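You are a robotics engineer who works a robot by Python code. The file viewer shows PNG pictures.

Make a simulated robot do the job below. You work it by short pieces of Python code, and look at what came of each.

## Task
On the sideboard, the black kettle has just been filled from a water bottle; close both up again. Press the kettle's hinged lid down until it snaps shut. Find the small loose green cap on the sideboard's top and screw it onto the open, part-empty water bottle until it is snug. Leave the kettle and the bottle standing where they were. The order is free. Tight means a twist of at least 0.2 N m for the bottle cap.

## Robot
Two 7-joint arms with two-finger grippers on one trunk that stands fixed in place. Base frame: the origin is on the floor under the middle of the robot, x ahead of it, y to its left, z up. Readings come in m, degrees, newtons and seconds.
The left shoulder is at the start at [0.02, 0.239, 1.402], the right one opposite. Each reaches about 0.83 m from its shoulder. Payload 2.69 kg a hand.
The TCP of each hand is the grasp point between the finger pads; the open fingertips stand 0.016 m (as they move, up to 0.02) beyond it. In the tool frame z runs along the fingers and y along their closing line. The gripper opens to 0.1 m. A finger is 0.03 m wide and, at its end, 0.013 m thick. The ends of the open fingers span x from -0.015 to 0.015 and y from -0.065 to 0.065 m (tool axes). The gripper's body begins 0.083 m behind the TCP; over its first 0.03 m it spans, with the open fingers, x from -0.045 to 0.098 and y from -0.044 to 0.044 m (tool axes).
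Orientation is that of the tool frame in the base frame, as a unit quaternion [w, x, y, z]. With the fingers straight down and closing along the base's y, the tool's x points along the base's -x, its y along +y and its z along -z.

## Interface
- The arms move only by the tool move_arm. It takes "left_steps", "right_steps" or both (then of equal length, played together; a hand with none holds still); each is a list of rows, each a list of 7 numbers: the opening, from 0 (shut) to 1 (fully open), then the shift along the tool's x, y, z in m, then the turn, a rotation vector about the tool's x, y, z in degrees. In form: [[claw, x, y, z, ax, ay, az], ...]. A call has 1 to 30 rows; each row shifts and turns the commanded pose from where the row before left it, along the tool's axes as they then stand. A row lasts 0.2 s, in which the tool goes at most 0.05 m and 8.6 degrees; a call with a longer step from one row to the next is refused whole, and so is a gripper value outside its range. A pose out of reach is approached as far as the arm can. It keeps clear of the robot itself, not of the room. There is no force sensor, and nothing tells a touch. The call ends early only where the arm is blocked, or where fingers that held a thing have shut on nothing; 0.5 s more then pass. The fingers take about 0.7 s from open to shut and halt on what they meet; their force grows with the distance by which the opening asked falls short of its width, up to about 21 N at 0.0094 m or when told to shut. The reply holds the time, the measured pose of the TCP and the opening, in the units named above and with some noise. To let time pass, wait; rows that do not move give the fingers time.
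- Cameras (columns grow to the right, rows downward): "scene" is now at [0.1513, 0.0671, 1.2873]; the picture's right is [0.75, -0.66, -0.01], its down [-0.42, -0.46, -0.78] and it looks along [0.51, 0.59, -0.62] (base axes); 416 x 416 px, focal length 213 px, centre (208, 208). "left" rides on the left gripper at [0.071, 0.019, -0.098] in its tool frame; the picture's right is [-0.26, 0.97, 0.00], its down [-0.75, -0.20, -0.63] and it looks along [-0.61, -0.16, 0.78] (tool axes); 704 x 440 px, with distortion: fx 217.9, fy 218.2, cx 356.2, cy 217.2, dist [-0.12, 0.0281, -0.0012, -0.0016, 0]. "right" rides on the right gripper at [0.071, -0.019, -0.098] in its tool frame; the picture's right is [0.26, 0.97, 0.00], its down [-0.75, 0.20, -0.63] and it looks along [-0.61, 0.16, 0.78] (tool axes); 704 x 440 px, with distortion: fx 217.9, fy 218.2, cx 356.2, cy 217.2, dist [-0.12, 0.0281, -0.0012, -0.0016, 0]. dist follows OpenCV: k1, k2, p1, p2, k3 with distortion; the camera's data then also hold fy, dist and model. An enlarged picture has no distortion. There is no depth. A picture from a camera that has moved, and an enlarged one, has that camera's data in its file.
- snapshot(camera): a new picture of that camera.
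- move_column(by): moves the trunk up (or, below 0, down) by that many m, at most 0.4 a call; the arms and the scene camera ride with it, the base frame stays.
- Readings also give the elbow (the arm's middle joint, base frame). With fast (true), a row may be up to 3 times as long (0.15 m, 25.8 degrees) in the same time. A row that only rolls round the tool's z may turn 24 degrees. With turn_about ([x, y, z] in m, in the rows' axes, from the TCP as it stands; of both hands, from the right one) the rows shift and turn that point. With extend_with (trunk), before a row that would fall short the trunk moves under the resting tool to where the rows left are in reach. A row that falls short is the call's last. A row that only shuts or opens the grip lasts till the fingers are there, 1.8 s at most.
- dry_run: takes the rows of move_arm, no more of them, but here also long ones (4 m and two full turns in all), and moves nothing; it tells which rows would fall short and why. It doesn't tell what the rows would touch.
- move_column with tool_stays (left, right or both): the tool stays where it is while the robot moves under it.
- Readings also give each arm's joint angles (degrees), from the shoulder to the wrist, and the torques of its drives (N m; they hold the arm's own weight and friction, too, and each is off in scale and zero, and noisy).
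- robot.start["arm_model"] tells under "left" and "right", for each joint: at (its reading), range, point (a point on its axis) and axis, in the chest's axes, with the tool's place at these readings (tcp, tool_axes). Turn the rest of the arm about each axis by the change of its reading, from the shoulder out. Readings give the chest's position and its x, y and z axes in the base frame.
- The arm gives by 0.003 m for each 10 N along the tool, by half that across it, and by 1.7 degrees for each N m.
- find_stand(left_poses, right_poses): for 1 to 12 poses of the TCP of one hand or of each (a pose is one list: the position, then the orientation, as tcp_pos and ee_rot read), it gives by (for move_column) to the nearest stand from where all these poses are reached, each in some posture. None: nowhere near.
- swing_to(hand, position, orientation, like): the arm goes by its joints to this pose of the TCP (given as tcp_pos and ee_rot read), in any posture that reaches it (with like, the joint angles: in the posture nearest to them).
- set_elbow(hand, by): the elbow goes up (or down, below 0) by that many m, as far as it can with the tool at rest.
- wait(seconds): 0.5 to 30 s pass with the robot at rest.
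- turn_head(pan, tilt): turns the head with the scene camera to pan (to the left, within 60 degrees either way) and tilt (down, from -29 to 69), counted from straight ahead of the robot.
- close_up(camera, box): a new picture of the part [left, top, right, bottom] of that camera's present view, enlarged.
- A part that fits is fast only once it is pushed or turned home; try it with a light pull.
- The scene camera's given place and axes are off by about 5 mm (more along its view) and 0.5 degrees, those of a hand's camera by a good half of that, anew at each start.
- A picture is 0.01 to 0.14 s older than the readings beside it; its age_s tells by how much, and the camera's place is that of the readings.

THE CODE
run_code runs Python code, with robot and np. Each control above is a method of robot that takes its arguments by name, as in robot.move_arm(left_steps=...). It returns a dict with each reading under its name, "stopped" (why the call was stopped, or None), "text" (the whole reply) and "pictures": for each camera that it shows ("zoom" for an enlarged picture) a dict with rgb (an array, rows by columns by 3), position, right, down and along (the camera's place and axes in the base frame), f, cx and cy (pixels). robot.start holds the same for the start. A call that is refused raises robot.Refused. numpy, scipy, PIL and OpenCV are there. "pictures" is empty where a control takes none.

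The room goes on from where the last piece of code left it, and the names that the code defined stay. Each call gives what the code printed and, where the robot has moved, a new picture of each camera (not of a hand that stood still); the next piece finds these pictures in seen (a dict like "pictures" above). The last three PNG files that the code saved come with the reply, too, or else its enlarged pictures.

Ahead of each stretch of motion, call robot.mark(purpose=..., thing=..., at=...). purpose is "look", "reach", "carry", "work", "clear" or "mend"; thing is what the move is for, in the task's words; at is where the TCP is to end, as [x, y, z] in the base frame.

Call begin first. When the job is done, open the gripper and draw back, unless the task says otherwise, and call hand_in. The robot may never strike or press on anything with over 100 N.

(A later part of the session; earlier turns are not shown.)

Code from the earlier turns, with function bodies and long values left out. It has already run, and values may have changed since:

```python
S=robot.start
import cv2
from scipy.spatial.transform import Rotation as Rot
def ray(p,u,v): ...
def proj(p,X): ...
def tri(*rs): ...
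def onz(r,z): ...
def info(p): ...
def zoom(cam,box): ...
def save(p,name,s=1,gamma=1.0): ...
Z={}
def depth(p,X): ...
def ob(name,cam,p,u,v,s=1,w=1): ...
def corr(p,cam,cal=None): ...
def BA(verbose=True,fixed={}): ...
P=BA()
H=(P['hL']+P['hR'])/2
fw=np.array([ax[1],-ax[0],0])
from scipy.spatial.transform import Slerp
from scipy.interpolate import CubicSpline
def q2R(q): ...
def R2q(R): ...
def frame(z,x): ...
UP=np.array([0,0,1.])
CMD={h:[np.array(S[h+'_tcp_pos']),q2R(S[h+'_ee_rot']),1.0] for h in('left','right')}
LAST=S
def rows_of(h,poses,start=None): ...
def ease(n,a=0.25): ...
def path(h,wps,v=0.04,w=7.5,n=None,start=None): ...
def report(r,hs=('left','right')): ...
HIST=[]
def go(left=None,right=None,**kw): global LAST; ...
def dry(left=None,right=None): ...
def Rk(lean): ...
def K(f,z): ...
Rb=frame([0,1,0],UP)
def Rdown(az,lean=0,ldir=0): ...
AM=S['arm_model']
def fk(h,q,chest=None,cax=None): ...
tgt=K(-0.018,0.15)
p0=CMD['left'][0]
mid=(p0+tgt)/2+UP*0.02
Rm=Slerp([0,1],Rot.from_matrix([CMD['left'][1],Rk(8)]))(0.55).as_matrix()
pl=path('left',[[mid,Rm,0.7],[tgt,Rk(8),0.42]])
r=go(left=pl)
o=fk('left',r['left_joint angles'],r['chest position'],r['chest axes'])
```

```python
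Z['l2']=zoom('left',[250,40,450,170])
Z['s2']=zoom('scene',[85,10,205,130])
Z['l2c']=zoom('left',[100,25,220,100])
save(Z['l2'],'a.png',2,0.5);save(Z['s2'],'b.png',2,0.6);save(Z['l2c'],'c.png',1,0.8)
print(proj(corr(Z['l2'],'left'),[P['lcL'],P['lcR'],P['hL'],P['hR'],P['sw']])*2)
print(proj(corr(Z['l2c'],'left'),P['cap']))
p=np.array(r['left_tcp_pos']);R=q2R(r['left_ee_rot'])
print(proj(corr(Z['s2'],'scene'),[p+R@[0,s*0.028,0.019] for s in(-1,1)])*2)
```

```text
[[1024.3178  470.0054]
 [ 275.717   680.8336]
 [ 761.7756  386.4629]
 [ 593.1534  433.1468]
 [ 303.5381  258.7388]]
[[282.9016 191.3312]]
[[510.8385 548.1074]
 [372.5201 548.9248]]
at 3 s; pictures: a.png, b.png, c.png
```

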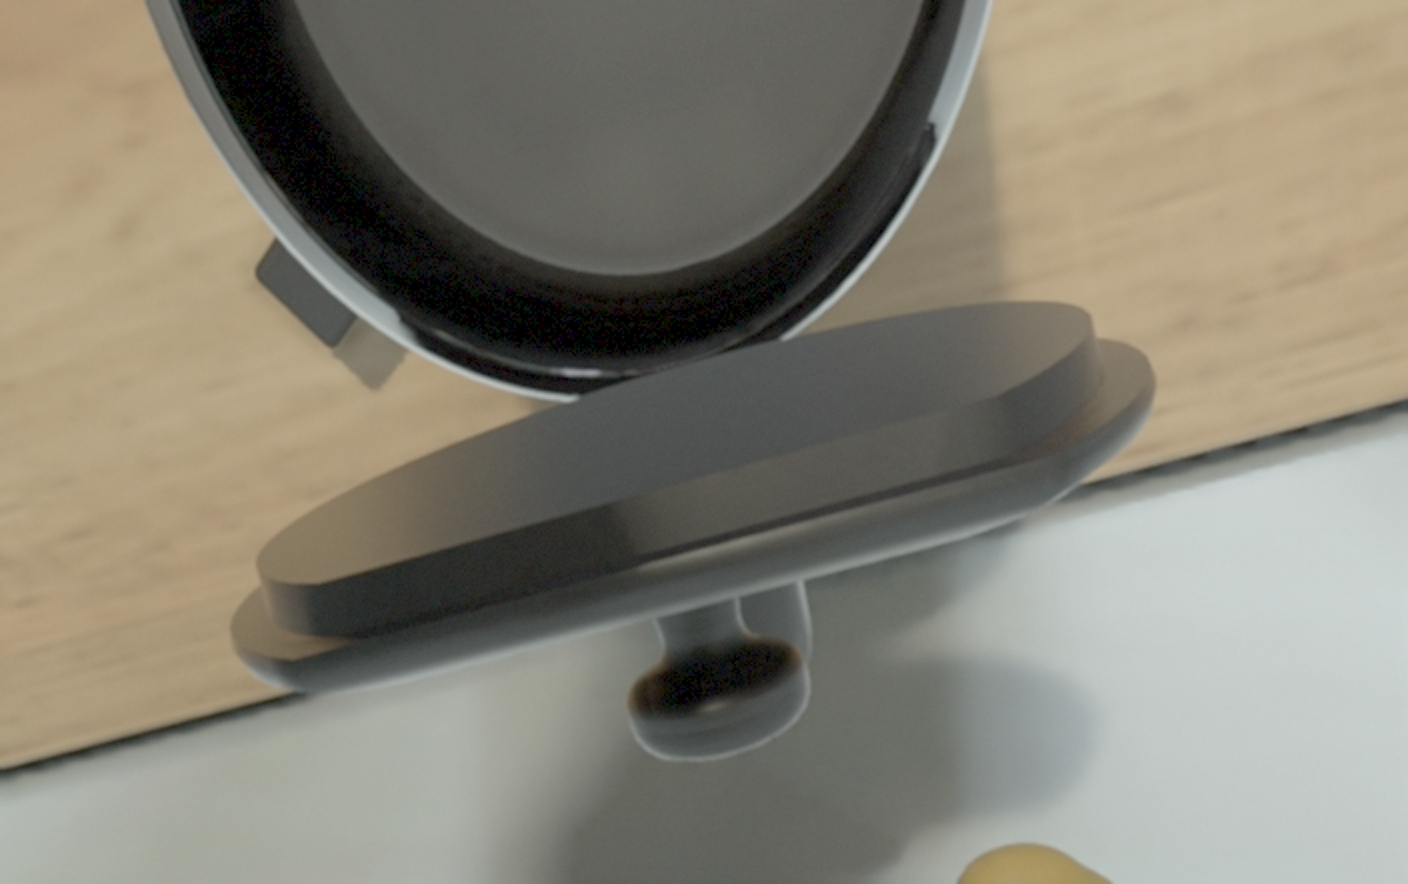

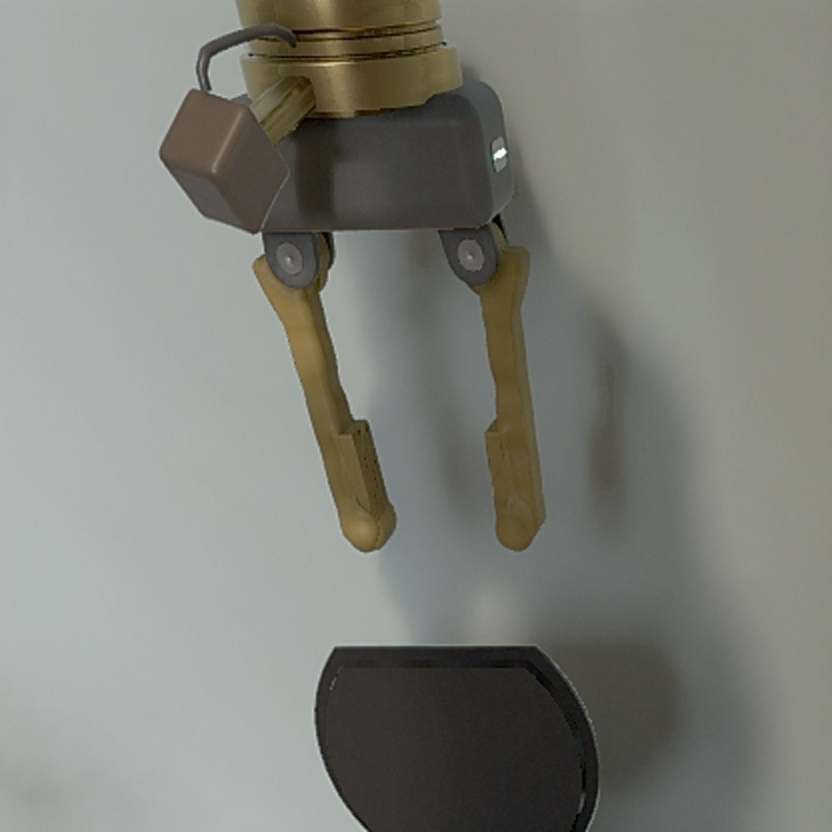

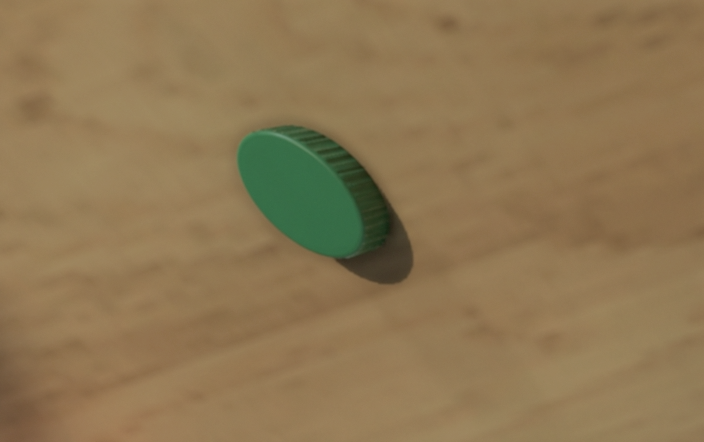

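```python
ob('cap','left',Z['l2c'],300,194,1,0.5)
ob('knob','left',Z['l2'],720,700,2,.5);ob('knob','left',Z['ll'],824,580,2,.5)
ob('lcL','left',Z['l2'],1040,472,2,.3);ob('lcR','left',Z['l2'],296,672,2,.3)
P=BA()
H=(P['hL']+P['hR'])/2;T=(P['lcL']+P['lcR'])/2
ax=P['lcR']-P['lcL'];ax[2]=0;ax/=np.linalg.norm(ax);fw=np.array([ax[1],-ax[0],0])
def kc(X): return np.array([(X-H)@fw,(X-H)[2],(X-H)@ax])
print(H,fw,'tip',kc(T),'knob',kc(P['knob']),'tcp',kc(np.array(r['left_tcp_pos'])),'cmd',kc(CMD['left'][0]))
c=corr(Z['l2'],'left')
for uv in [(670,575),(678,612),(640,495),(655,555)]: print(uv,kc(onz(ray(c,uv[0]/2,uv[1]/2),T[2])))
print('knob dia',182/2/c['f']*depth(c,P['knob']))
```

```text
scene [ 0.0011  0.0009 -0.0082] [-0.5189 -0.1253 -0.1605]
left [-0.0005 -0.001  -0.0016] [ 0.1959  0.0831 -0.0637]
right [-0.0002  0.0004  0.0026] [-0.0107 -0.1025  0.1208]
cap [0.6029 0.3721 0.8645] sd [0.002  0.0014 0.0031]
hL [0.439  0.6699 1.0486] sd [0.0017 0.0031 0.0031]
hR [0.4593 0.6494 1.0483] sd [0.0017 0.003  0.003 ]
knob [0.459  0.6695 1.1218] sd [0.002  0.0016 0.0037]
lcL [0.4097 0.6761 1.1525] sd [0.0014 0.0012 0.0025]
lcR [0.4669 0.6201 1.1523] sd [0.0015 0.001  0.0023]
ring [0.3722 0.3194 1.0508] sd [0.0012 0.0011 0.0022]
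spout [0.3481 0.5578 1.0475] sd [0.0014 0.0016 0.0029]
sw [0.5123 0.5831 0.8751] sd [0.0019 0.0015 0.0035]
[]
[0.4491 0.6596 1.0484] [-0.7002 -0.7139  0.    ] tip [0.0158 0.104  0.0003] knob [-0.014   0.0734  0.0002] tcp [-0.0147  0.1535  0.0001] cmd [-0.0174  0.1528  0.0016]
(670, 575) [ 0.0156  0.104  -0.0017]
(678, 612) [ 0.0118  0.104  -0.0014]
(640, 495) [ 0.0239  0.104  -0.001 ]
(655, 555) [ 0.018   0.104  -0.0008]
knob dia 0.02465234755309739
at 3 s; pictures: none, as the robot has not moved
```

```python
def anchor(h,r=None,k=1.0):
    r=r or LAST
    p=np.array(r[h+'_tcp_pos']);R=q2R(r[h+'_ee_rot'])
    CMD[h][0]=CMD[h][0]+k*(p-CMD[h][0])
    CMD[h][1]=Rot.from_rotvec(k*Rot.from_matrix(R@CMD[h][1].T).as_rotvec()).as_matrix()@CMD[h][1]
anchor('left',k=0.8)
def lidpose(th,rr=0.089,h=0.005):
    a=np.radians(th);R=Rk(8*np.clip(th/80,0,1))
    c=K(rr*np.cos(a)-(h+0.0065)*np.sin(a),rr*np.sin(a)+(h+0.0065)*np.cos(a))
    return [c-R@[0.0085,0,0.0135],R,0.42]
a=lidpose(86);p0=CMD['left'][0]
pl=[[p0+(a[0]-p0)*s,a[1],.42] for s in (0.2,0.5,0.8,1.0)]+[lidpose(t) for t in (80,73,65,57,49,41,33,26,19,13,9,7)]
robot.mark(purpose='work',thing="kettle's hinged lid",at=[float(x) for x in lidpose(0)[0]])
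r=go(left=pl)
Z['s3']=zoom('scene',[100,85,210,195]);save(Z['s3'],'a.png',2,0.6)
print(kc(np.array(r['left_tcp_pos'])))
```

```text
t 7.6 stopped None chest [0.0239, 0.0005, 1.4031]
left [0.3935 0.6032 1.0858] err mm [-0.6 -0.3  1.5] rot err(base) [ 0.19  0.03 -0.27] gap 0.0435
   q [113.6, 25.2, -41.6, 79.7, 45.9, -42.9, -30.3] tau [14.5, -3.89, -4.08, -2.61, -0.08, -0.02, 0.11] elbow [0.2902, 0.3925, 1.4954]
[ 0.0792  0.0374 -0.0002]
at 8 s; pictures: scene, left, a.png
```

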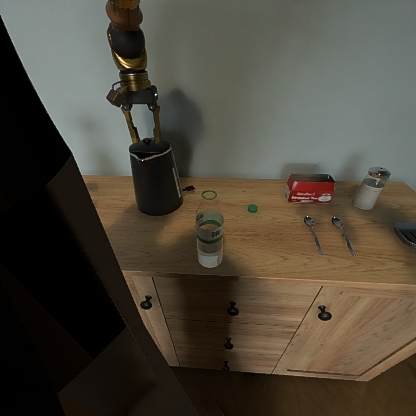

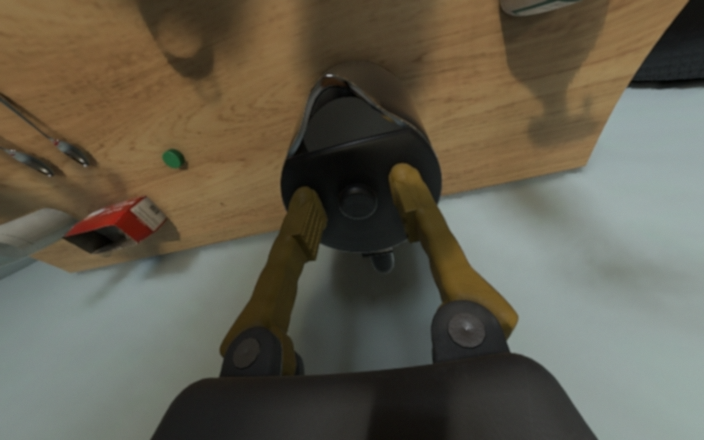

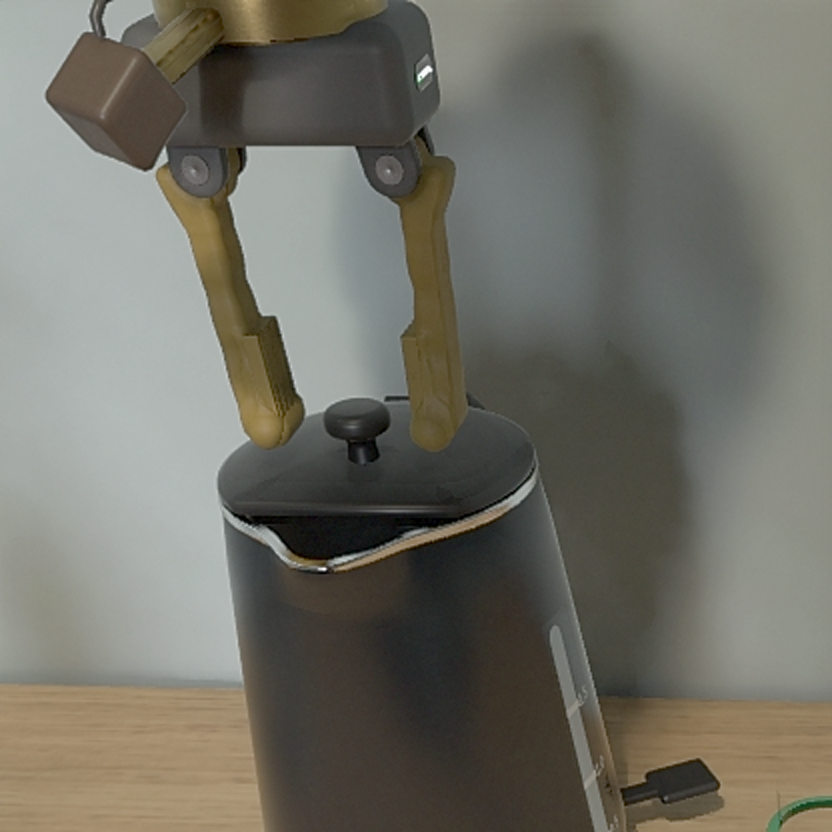

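```python
Z['s4']=zoom('scene',[122,125,182,170]);Z['l4']=zoom('left',[270,100,450,260]);Z['l4c']=zoom('left',[125,130,225,190])
save(Z['s4'],'a.png',2,0.55);save(Z['l4'],'b.png',2,0.55);save(Z['l4c'],'c.png')
def lidpt(X,dth):
    return H+Rot.from_rotvec(np.radians(dth)*np.cross(UP,fw)).apply(X-H)
for d in (74,76,78,80,82):
    pts=[lidpt(P[k],d) for k in('knob','lcL','lcR')]
    print(d,(proj(corr(Z['s4'],'scene'),pts)*2).round().tolist(),(proj(corr(Z['l4'],'left'),pts)*2).round().tolist(),kc(pts[1]))
print(proj(corr(Z['l4c'],'left'),P['cap']))
```

```text
74 [[354.0, 250.0], [118.0, 422.0], [525.0, 427.0]] [[700.0, 688.0], [976.0, 223.0], [279.0, 407.0]] [ 0.1044  0.0135 -0.0397]
76 [[355.0, 264.0], [122.0, 441.0], [527.0, 446.0]] [[697.0, 668.0], [968.0, 208.0], [286.0, 390.0]] [ 0.1048  0.0098 -0.0397]
78 [[356.0, 278.0], [126.0, 459.0], [530.0, 464.0]] [[695.0, 648.0], [961.0, 194.0], [293.0, 374.0]] [ 0.105   0.0061 -0.0397]
80 [[356.0, 292.0], [130.0, 477.0], [532.0, 483.0]] [[692.0, 630.0], [955.0, 182.0], [300.0, 359.0]] [ 0.1052  0.0025 -0.0397]
82 [[358.0, 305.0], [134.0, 495.0], [535.0, 500.0]] [[690.0, 612.0], [948.0, 171.0], [307.0, 346.0]] [ 0.1052 -0.0012 -0.0397]
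[[336.019  230.5636]]
at 8 s; pictures: a.png, b.png, c.png
```

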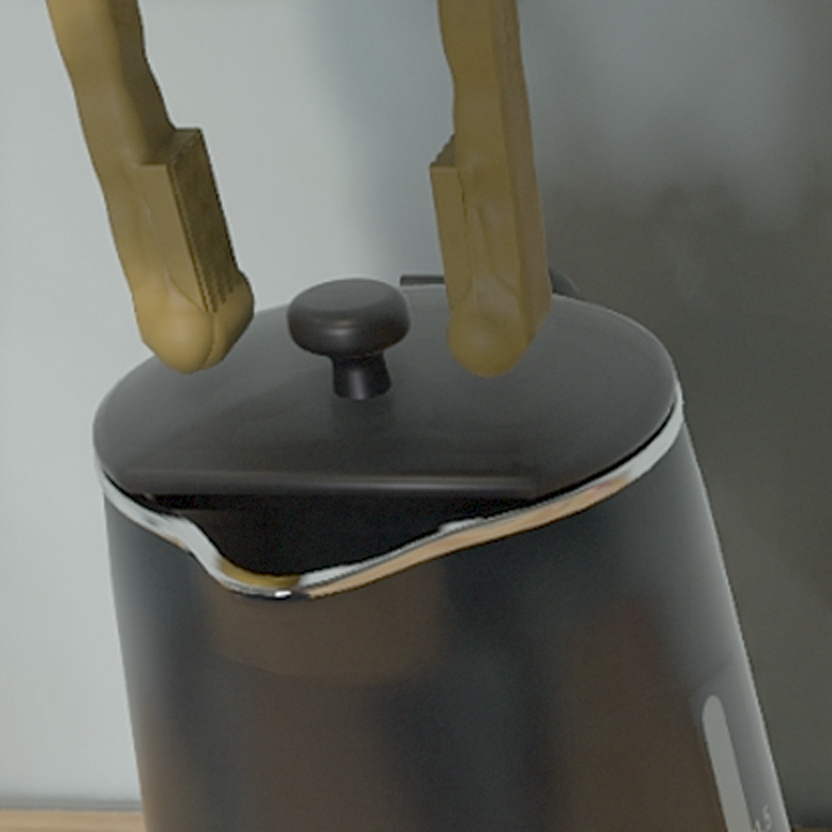

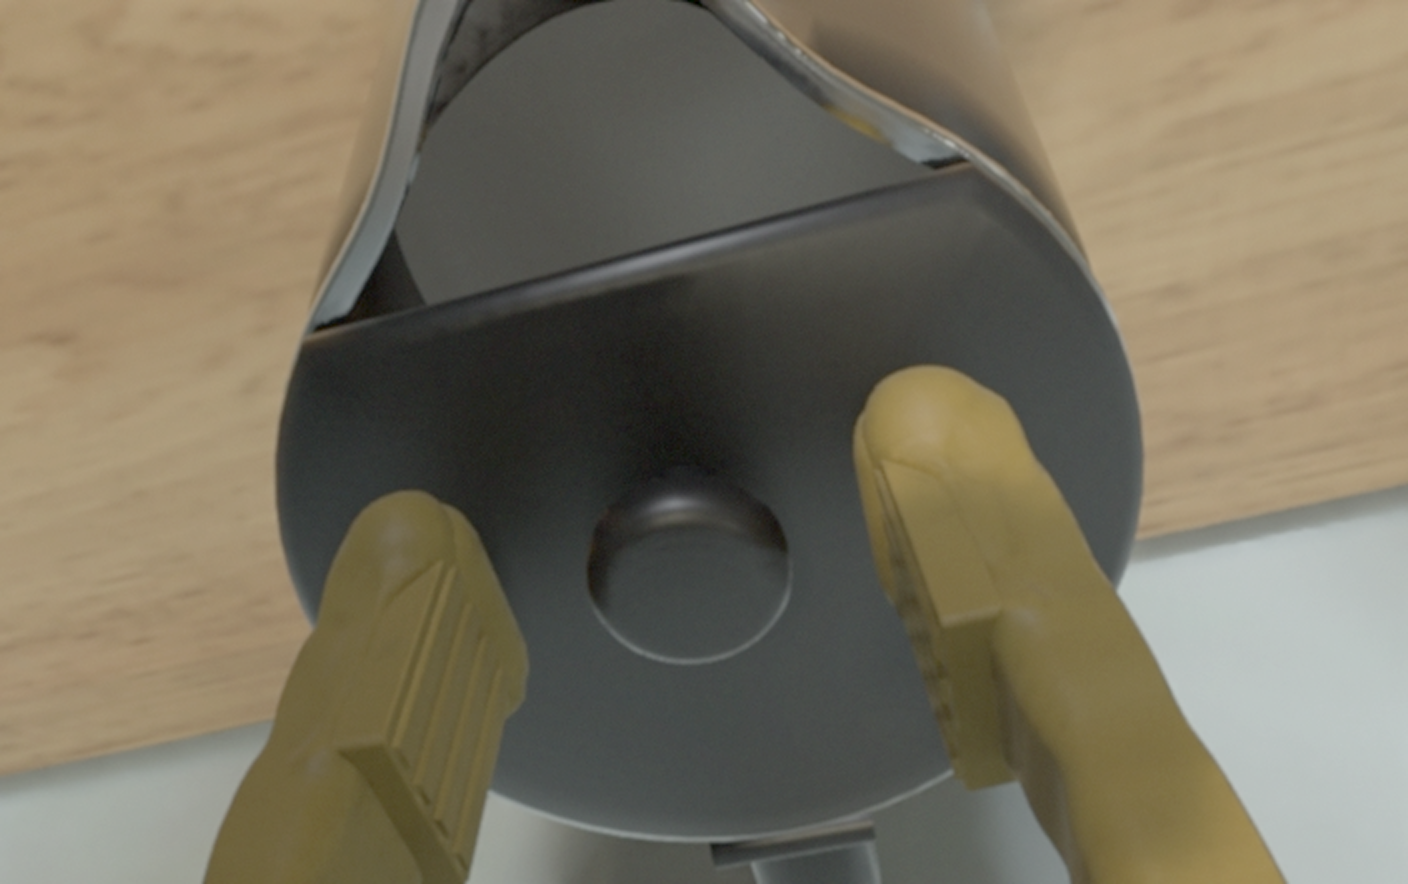

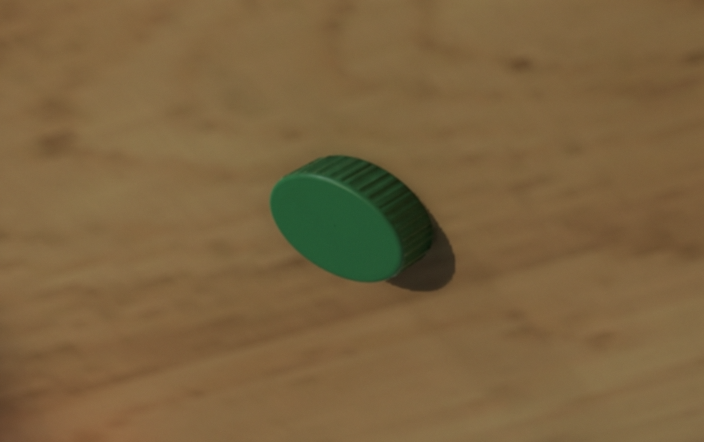

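```python
ob('cap','left',Z['l4c'],336,227,1,0.6)
def wrench(h,r,r0):
    o=fk(h,r[h+'_joint angles'],r['chest position'],r['chest axes'])
    J=np.cross(o[3],o[0]-o[2])
    dt=np.array(r[h+'_joint torques'])-np.array(r0[h+'_joint torques'])
    w=np.array([1,1,2,2,6,6,6.])
    return np.linalg.lstsq(J*w[:,None],dt*w,rcond=None)[0]
r0=r
p0=CMD['left'][0];p1=K(0.080,0.0185)
print(kc(p0))
r=go(left=[[p0+(p1-p0)*s,Rk(0),.42] for s in (0.3,0.6,0.85,1.0)])
print(kc(np.array(r['left_tcp_pos'])),'F',wrench('left',r,r0))
Z['s5']=zoom('scene',[122,125,182,170]);save(Z['s5'],'a.png',2,0.55)
print(Z['s4']['position'],Z['s5']['position'],Z['s4']['along'],Z['s5']['along'])
```

```text
[0.0786 0.0359 0.    ]
t 9.3 stopped None chest [0.0236, -0.0017, 1.4025]
left [0.3933 0.6033 1.0741] err mm [0.2 0.8 7.2] rot err(base) [ 0.68  0.16 -0.01] gap 0.0406
   q [110.8, 24.8, -41.8, 78.0, 47.6, -43.8, -30.2] tau [9.05, -2.55, -0.73, -1.02, 0.3, -0.48, 0.26] elbow [0.2927, 0.391, 1.4825]
[ 0.0793  0.0257 -0.0004] F [  1.9239  -2.0641 -14.2573]
[0.1512 0.0672 1.2882] [0.15   0.066  1.2879] [ 0.5114  0.595  -0.62  ] [ 0.512   0.5957 -0.6189]
at 9 s; pictures: scene, left, a.png
```

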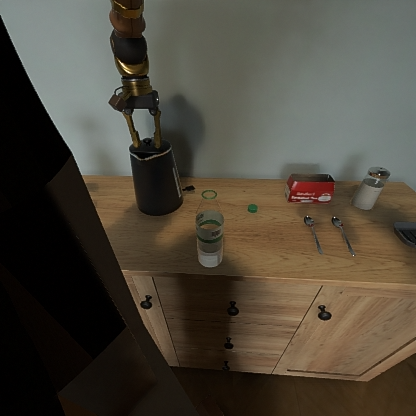

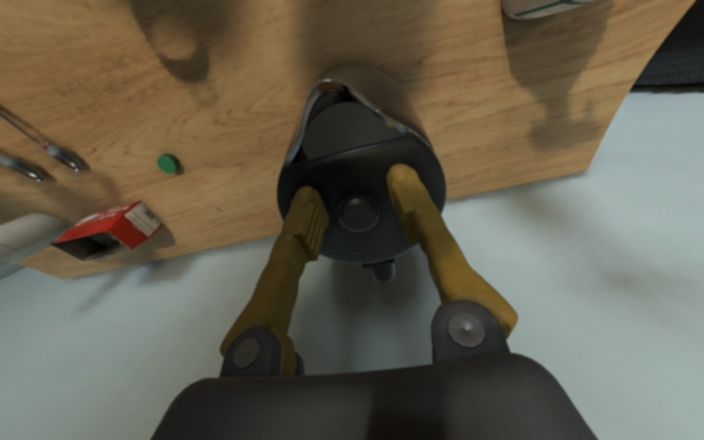

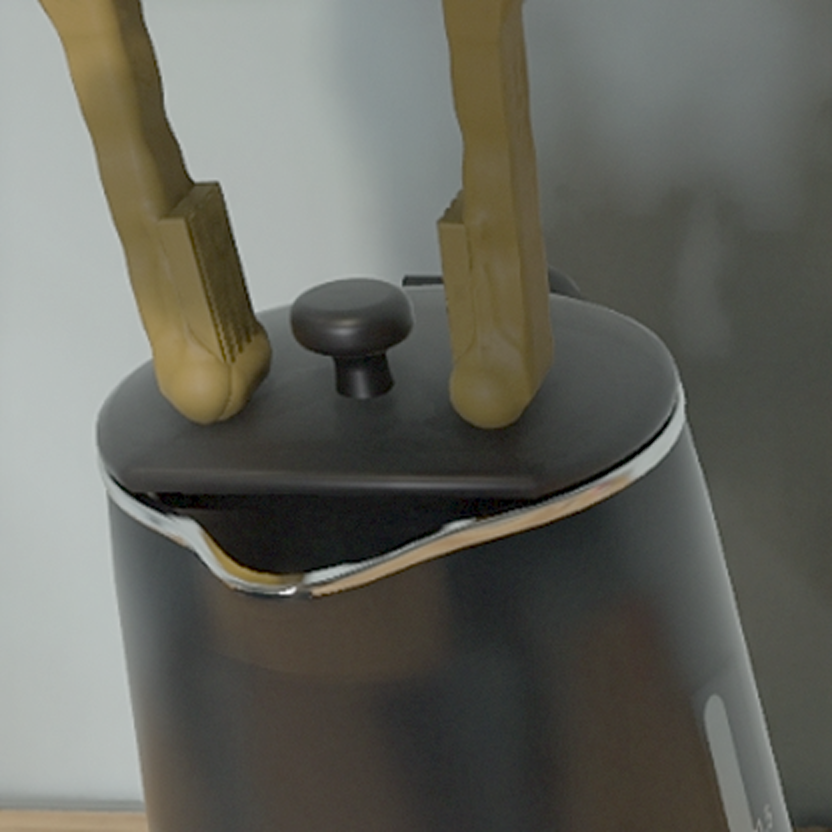

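```python
Z['r5']=zoom('right',[570,130,680,215]);save(Z['r5'],'a.png',2,0.5)
Z['l5']=zoom('left',[265,65,465,295]);save(Z['l5'],'b.png',2,0.5)
Z['s6']=zoom('scene',[126,128,176,172]);save(Z['s6'],'c.png',3,0.45)
```

```text
at 9 s; pictures: a.png, b.png, c.png
```

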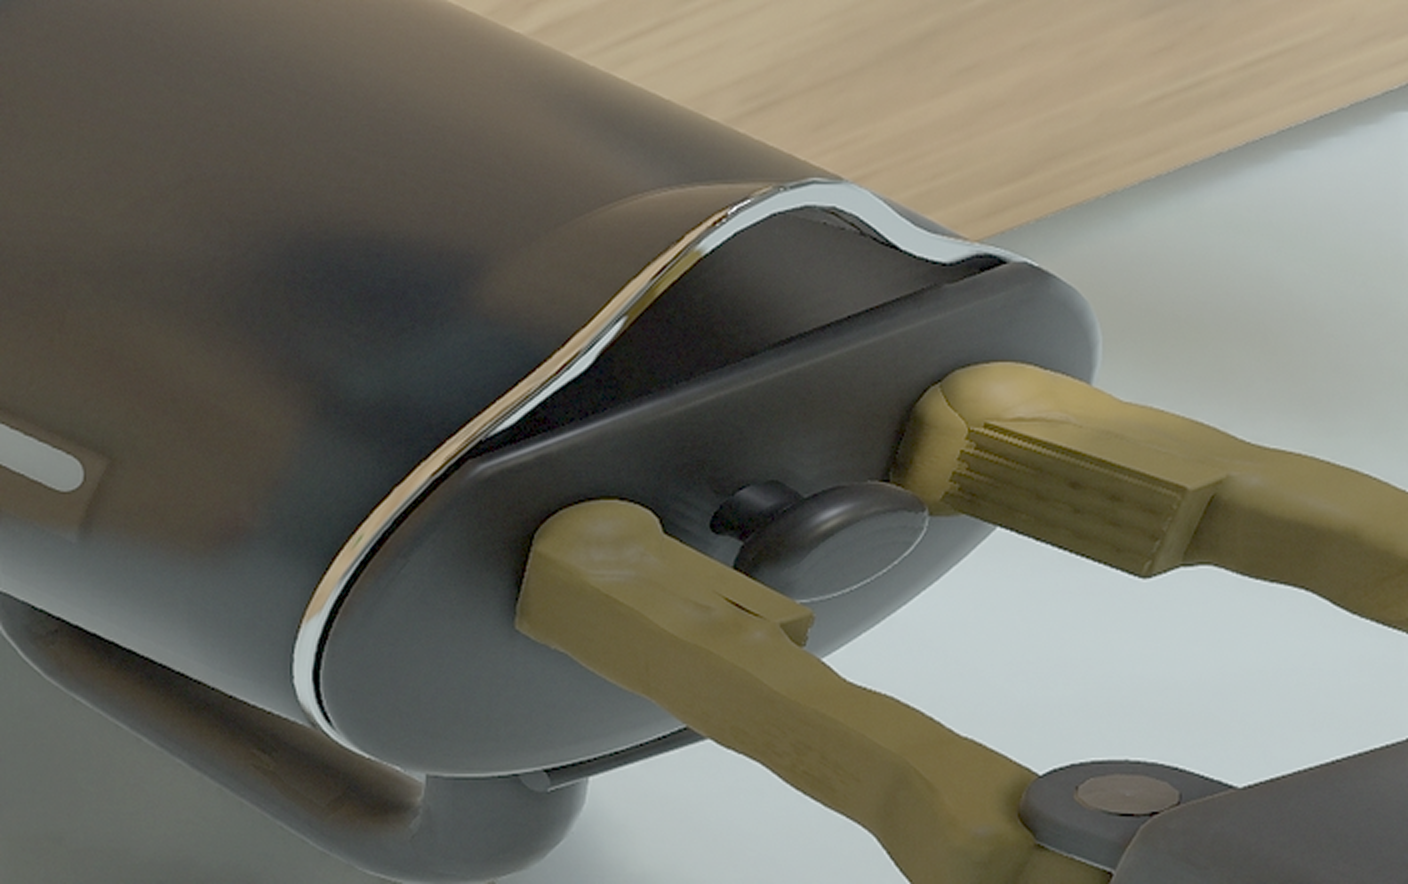

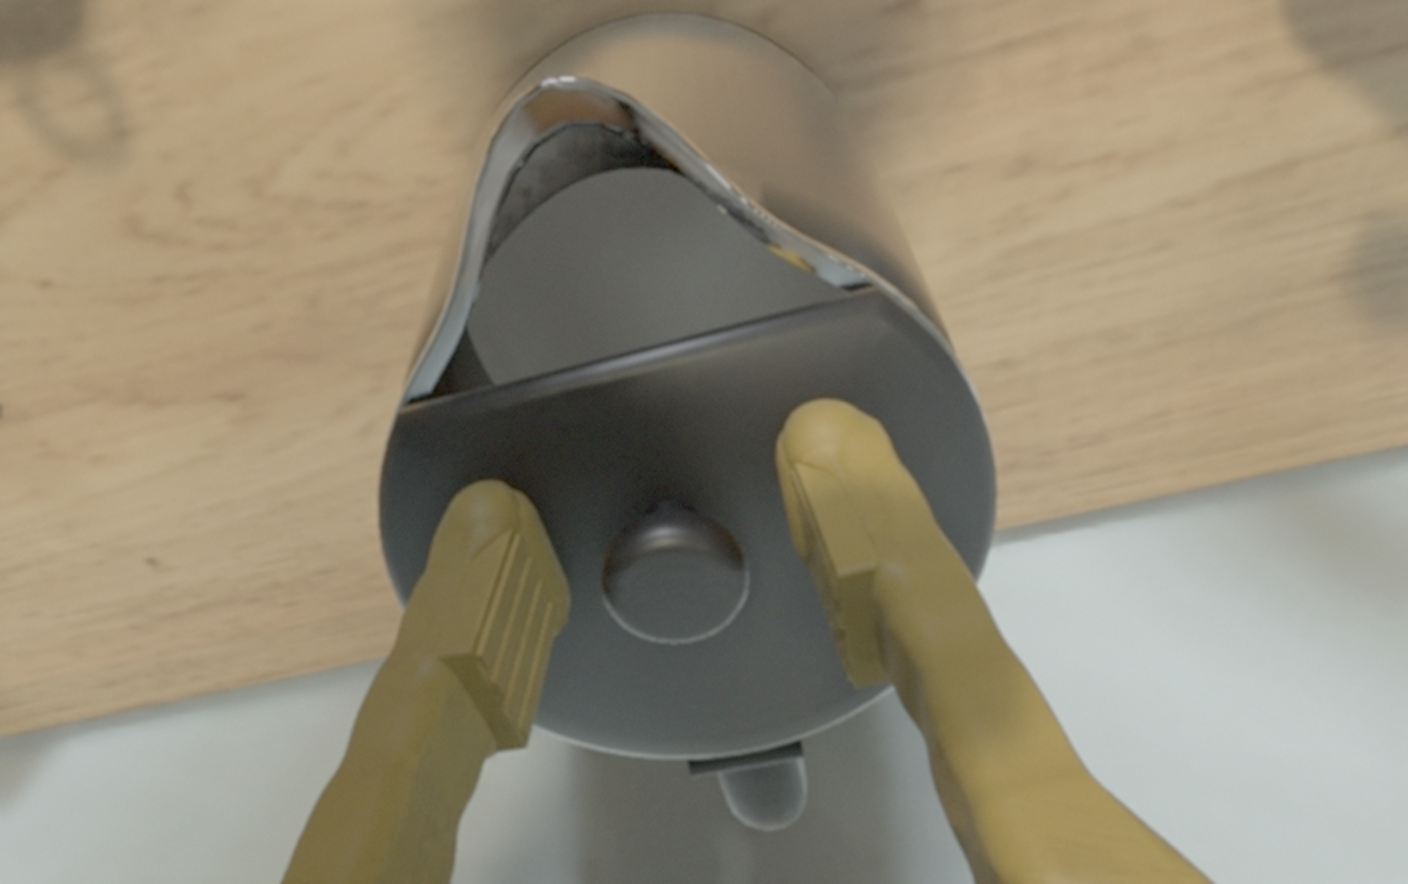

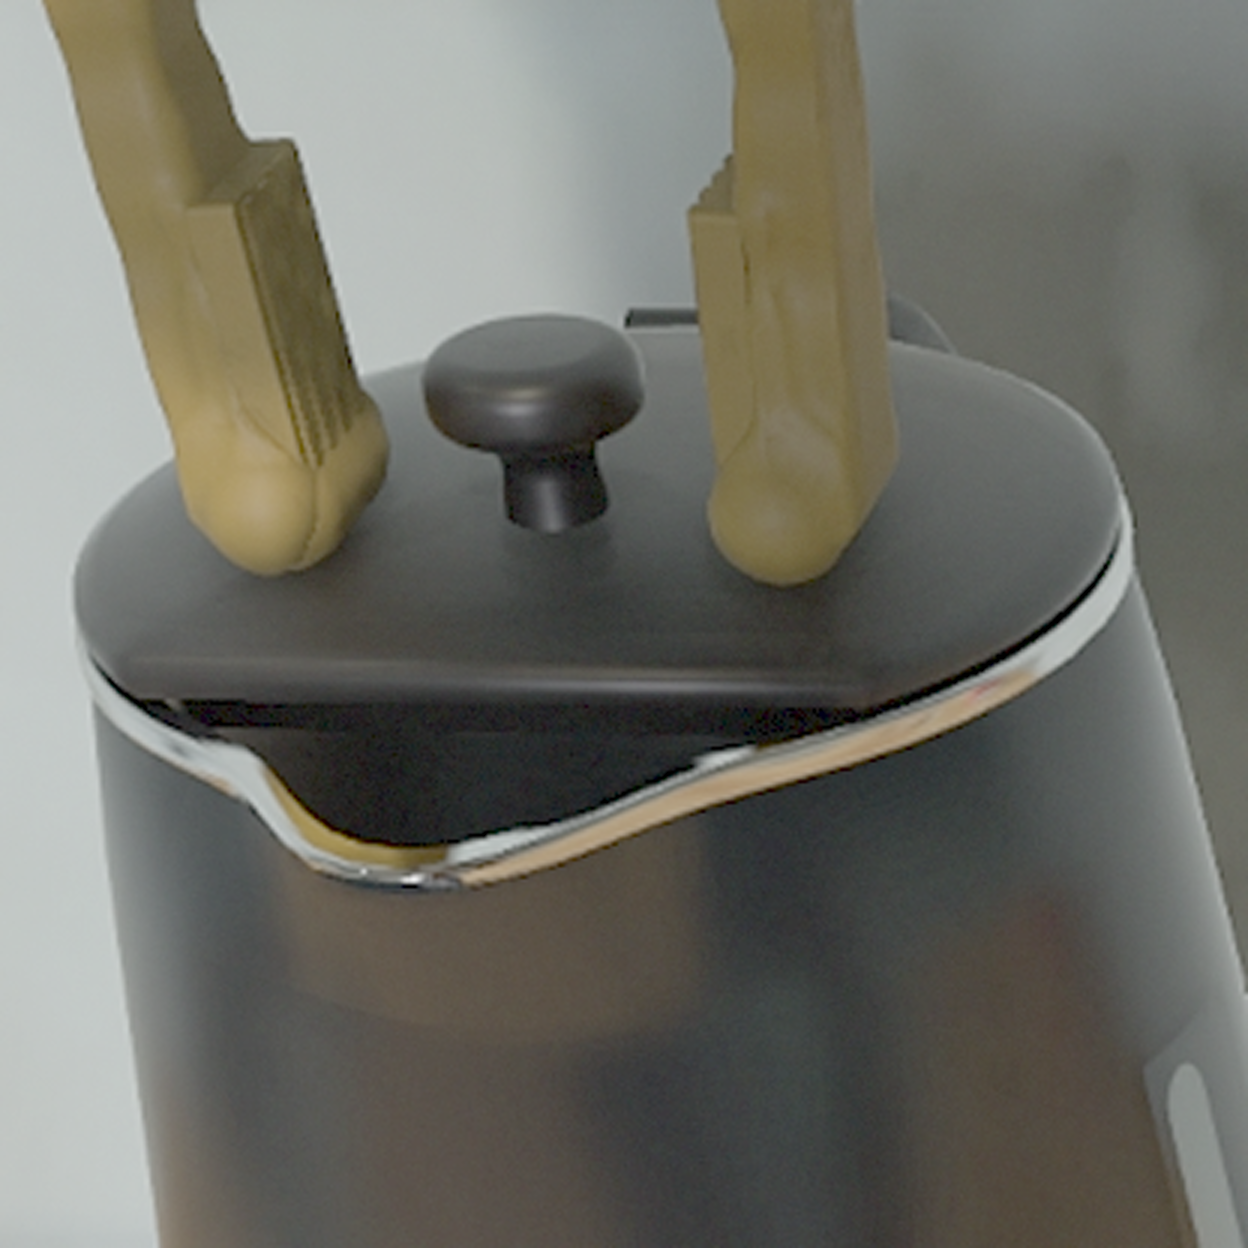

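```python
P=BA(False);print(P['cap'],P['ring'])
def Rside(az,dn=0):
    a=np.radians(az);d=np.radians(dn)
    return frame([np.cos(a)*np.cos(d),np.sin(a)*np.cos(d),-np.sin(d)],UP)
for D in (0.2,0.25,0.3):
    off=np.array([0.0346*D,0,D])
    print('D',D)
    dry(left=[[K(0.08,0.08),Rdown(230),.45],[np.array([0.603,0.372,0.93])+off,Rdown(310),.55],[np.array([0.603,0.372,0.872])+off,Rdown(310),.55],[np.array([0.58,0.372,1.05])+off,Rdown(340),.55],[np.array([0.372,0.32,1.11])+off,Rdown(40),.55],[np.array([0.372,0.32,1.07])+off,Rdown(40),.55]])
    for az in (75,90):
        Rr=Rside(az);g=np.array([0.372,0.3195,0.975])+off
        dry(right=[[g-0.09*Rr[:,2],Rr,1],[g,Rr,1]])
```

```text
[0.6031 0.3715 0.8641] [0.3723 0.319  1.0506]
D 0.2
every row is in reach
every row is in reach
every row is in reach
D 0.25
left hand would fall short: row 5, 6 (row 5: the arm would meet the robot's body; short by 0.016 m and 4.0 degrees; another posture of the arm reaches the last pose; with extend_with the robot looks for a place from which the rows are in reach)
every row is in reach
every row is in reach
D 0.3
left hand would fall short: row 5, 6 (row 5: the arm would meet the robot's body; short by 0.03 m and 8.0 degrees; another posture of the arm reaches the last pose; with extend_with the robot looks for a place from which the rows are in reach)
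every row is in reach
every row is in reach
at 9 s; pictures: scene
```

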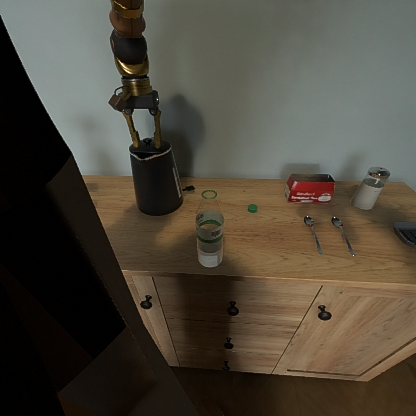

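```python
p1=K(0.080,0.075)
robot.mark(purpose='clear',thing="kettle's hinged lid",at=[float(x) for x in p1])
p0=CMD['left'][0]
r=go(left=[[p0+(p1-p0)*s,Rk(0),.42] for s in (0.25,0.7,1.0)])
Z['s7']=zoom('scene',[122,125,182,170]);save(Z['s7'],'a.png',2,0.55)
D=0.215;off=np.array([0.0346*D,0,D])
anchor('right',k=0.5)
Ltgt=np.r_[P['cap'][:2],0.935]+off
Rr=Rside(90);Rtgt=np.r_[P['ring'][:2],0.981]-0.085*Rr[:,2]+off
N=19
pl=path('left',[[Ltgt,Rdown(325),0.55]],n=N)
pr=path('right',[[Rtgt,Rr,1.0]],n=N)
print(np.abs(np.linalg.norm(np.array(rows_of('right',pr))[:,4:],axis=1)).max())
d=dry(left=pl,right=pr)
```

```text
t 10.5 stopped None chest [0.0243, 0.0001, 1.4025]
left [0.3936 0.6035 1.1225] err mm [ 0.5  1.  -0.9] rot err(base) [ 0.19 -0.17 -0.12] gap 0.0415
   q [117.7, 22.7, -45.6, 81.3, 44.8, -47.1, -29.4] tau [14.35, -5.57, -4.16, -2.76, -0.08, -0.16, 0.16] elbow [0.2857, 0.3831, 1.5177]
8.413294569386723
every row is in reach
at 10 s; pictures: scene, left, a.png
```

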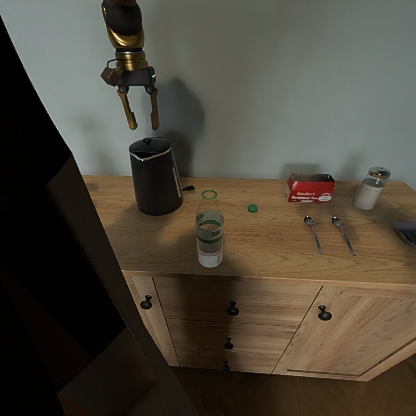

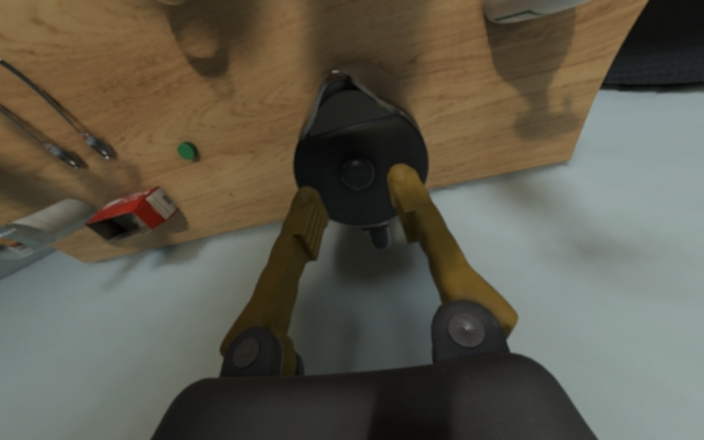

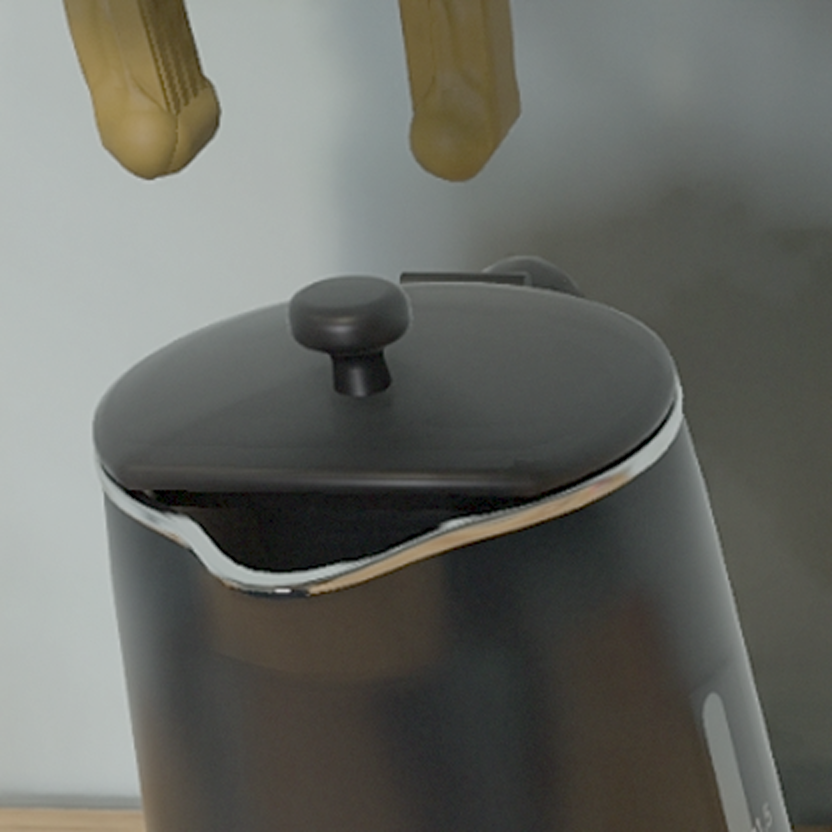

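```python
robot.mark(purpose='reach',thing='green cap (left hand) and water bottle (right hand)',at=[float(P['cap'][0]),float(P['cap'][1]),0.872])
r=go(left=pl,right=pr)
```

```text
t 15.8 stopped None chest [0.0244, -0.0001, 1.4035]
left [0.6095 0.3723 1.1504] err mm [-1.   0.8  0.4] rot err(base) [ 0.14  0.07 -0.17] gap 0.0542
   q [100.1, -7.7, -56.3, 52.2, 61.4, -71.2, 107.9] tau [19.65, -0.15, -5.07, -2.41, -0.02, -0.11, 0.16] elbow [0.337, 0.2202, 1.4421]
right [0.3774 0.2338 1.1955] err mm [-2.4 -0.2 -0.5] rot err(base) [ 0.23 -0.   -0.  ] gap 0.1001
   q [53.3, 9.0, 97.1, 91.5, 137.8, 10.3, -84.8] tau [13.79, -3.67, 6.45, 5.45, 0.09, -0.12, 0.2] elbow [0.2809, -0.2571, 1.2144]
at 16 s; pictures: scene, right, left
```

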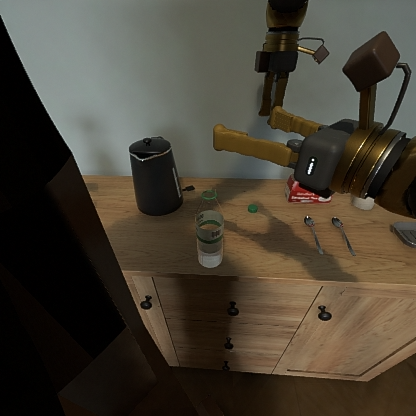

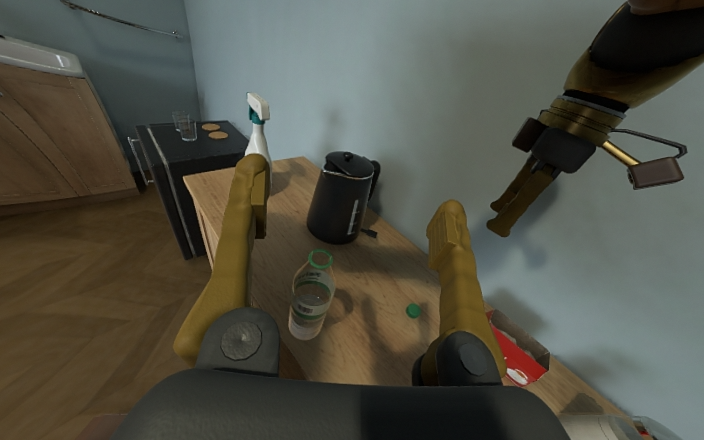

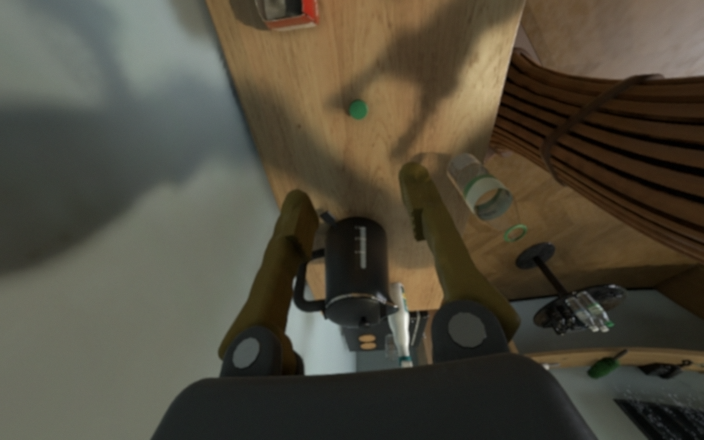

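```python
def zat(cam,X,half,pic=None):
    p=pic or robot.snapshot(camera=cam)['pictures'][cam]
    u,v=proj(corr(p,cam),X)[0];hh,ww=p['rgb'].shape[:2]
    hx=half*(1.6 if cam!='scene' else 1)
    return zoom(cam,[int(max(0,u-hx)),int(max(0,v-half)),int(min(ww,u+hx)),int(min(hh,v+half))])
def circ(c,r,n=72):
    t=np.linspace(0,2*np.pi,n,endpoint=False);return c+r*np.stack([np.cos(t),np.sin(t),0*t],1)
def draw(p,cam,sets,s=2,gamma=0.7):
    im=cv2.resize((255*(p['rgb']/255.)**gamma).astype(np.uint8),None,fx=s,fy=s,interpolation=cv2.INTER_CUBIC)
    for X in sets:
        for u,v in proj(corr(p,cam),X)*s: cv2.circle(im,(int(round(u)),int(round(v))),1,(255,0,0),-1)
    return im
Z['a1']=zat('right',P['ring'],30);Z['a2']=zat('left',P['ring'],30);Z['a3']=zat('right',P['cap'],30);Z['a4']=zat('left',P['cap'],30)
ims=[draw(Z[k],c,[P[n],circ(P[n],0.015,24)],1) for k,c,n in(('a1','right','ring'),('a2','left','ring'),('a3','right','cap'),('a4','left','cap'))]
save(np.vstack([np.hstack(ims[:2]),np.hstack(ims[2:])]),'a.png')
print([i.shape for i in ims])
Z['k8']=zat('left',K(0.06,0),45);save(Z['k8'],'b.png',2,0.5)
```

```text
[(442, 704, 3), (442, 704, 3), (442, 704, 3), (442, 704, 3)]
at 16 s; pictures: a.png, b.png
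```

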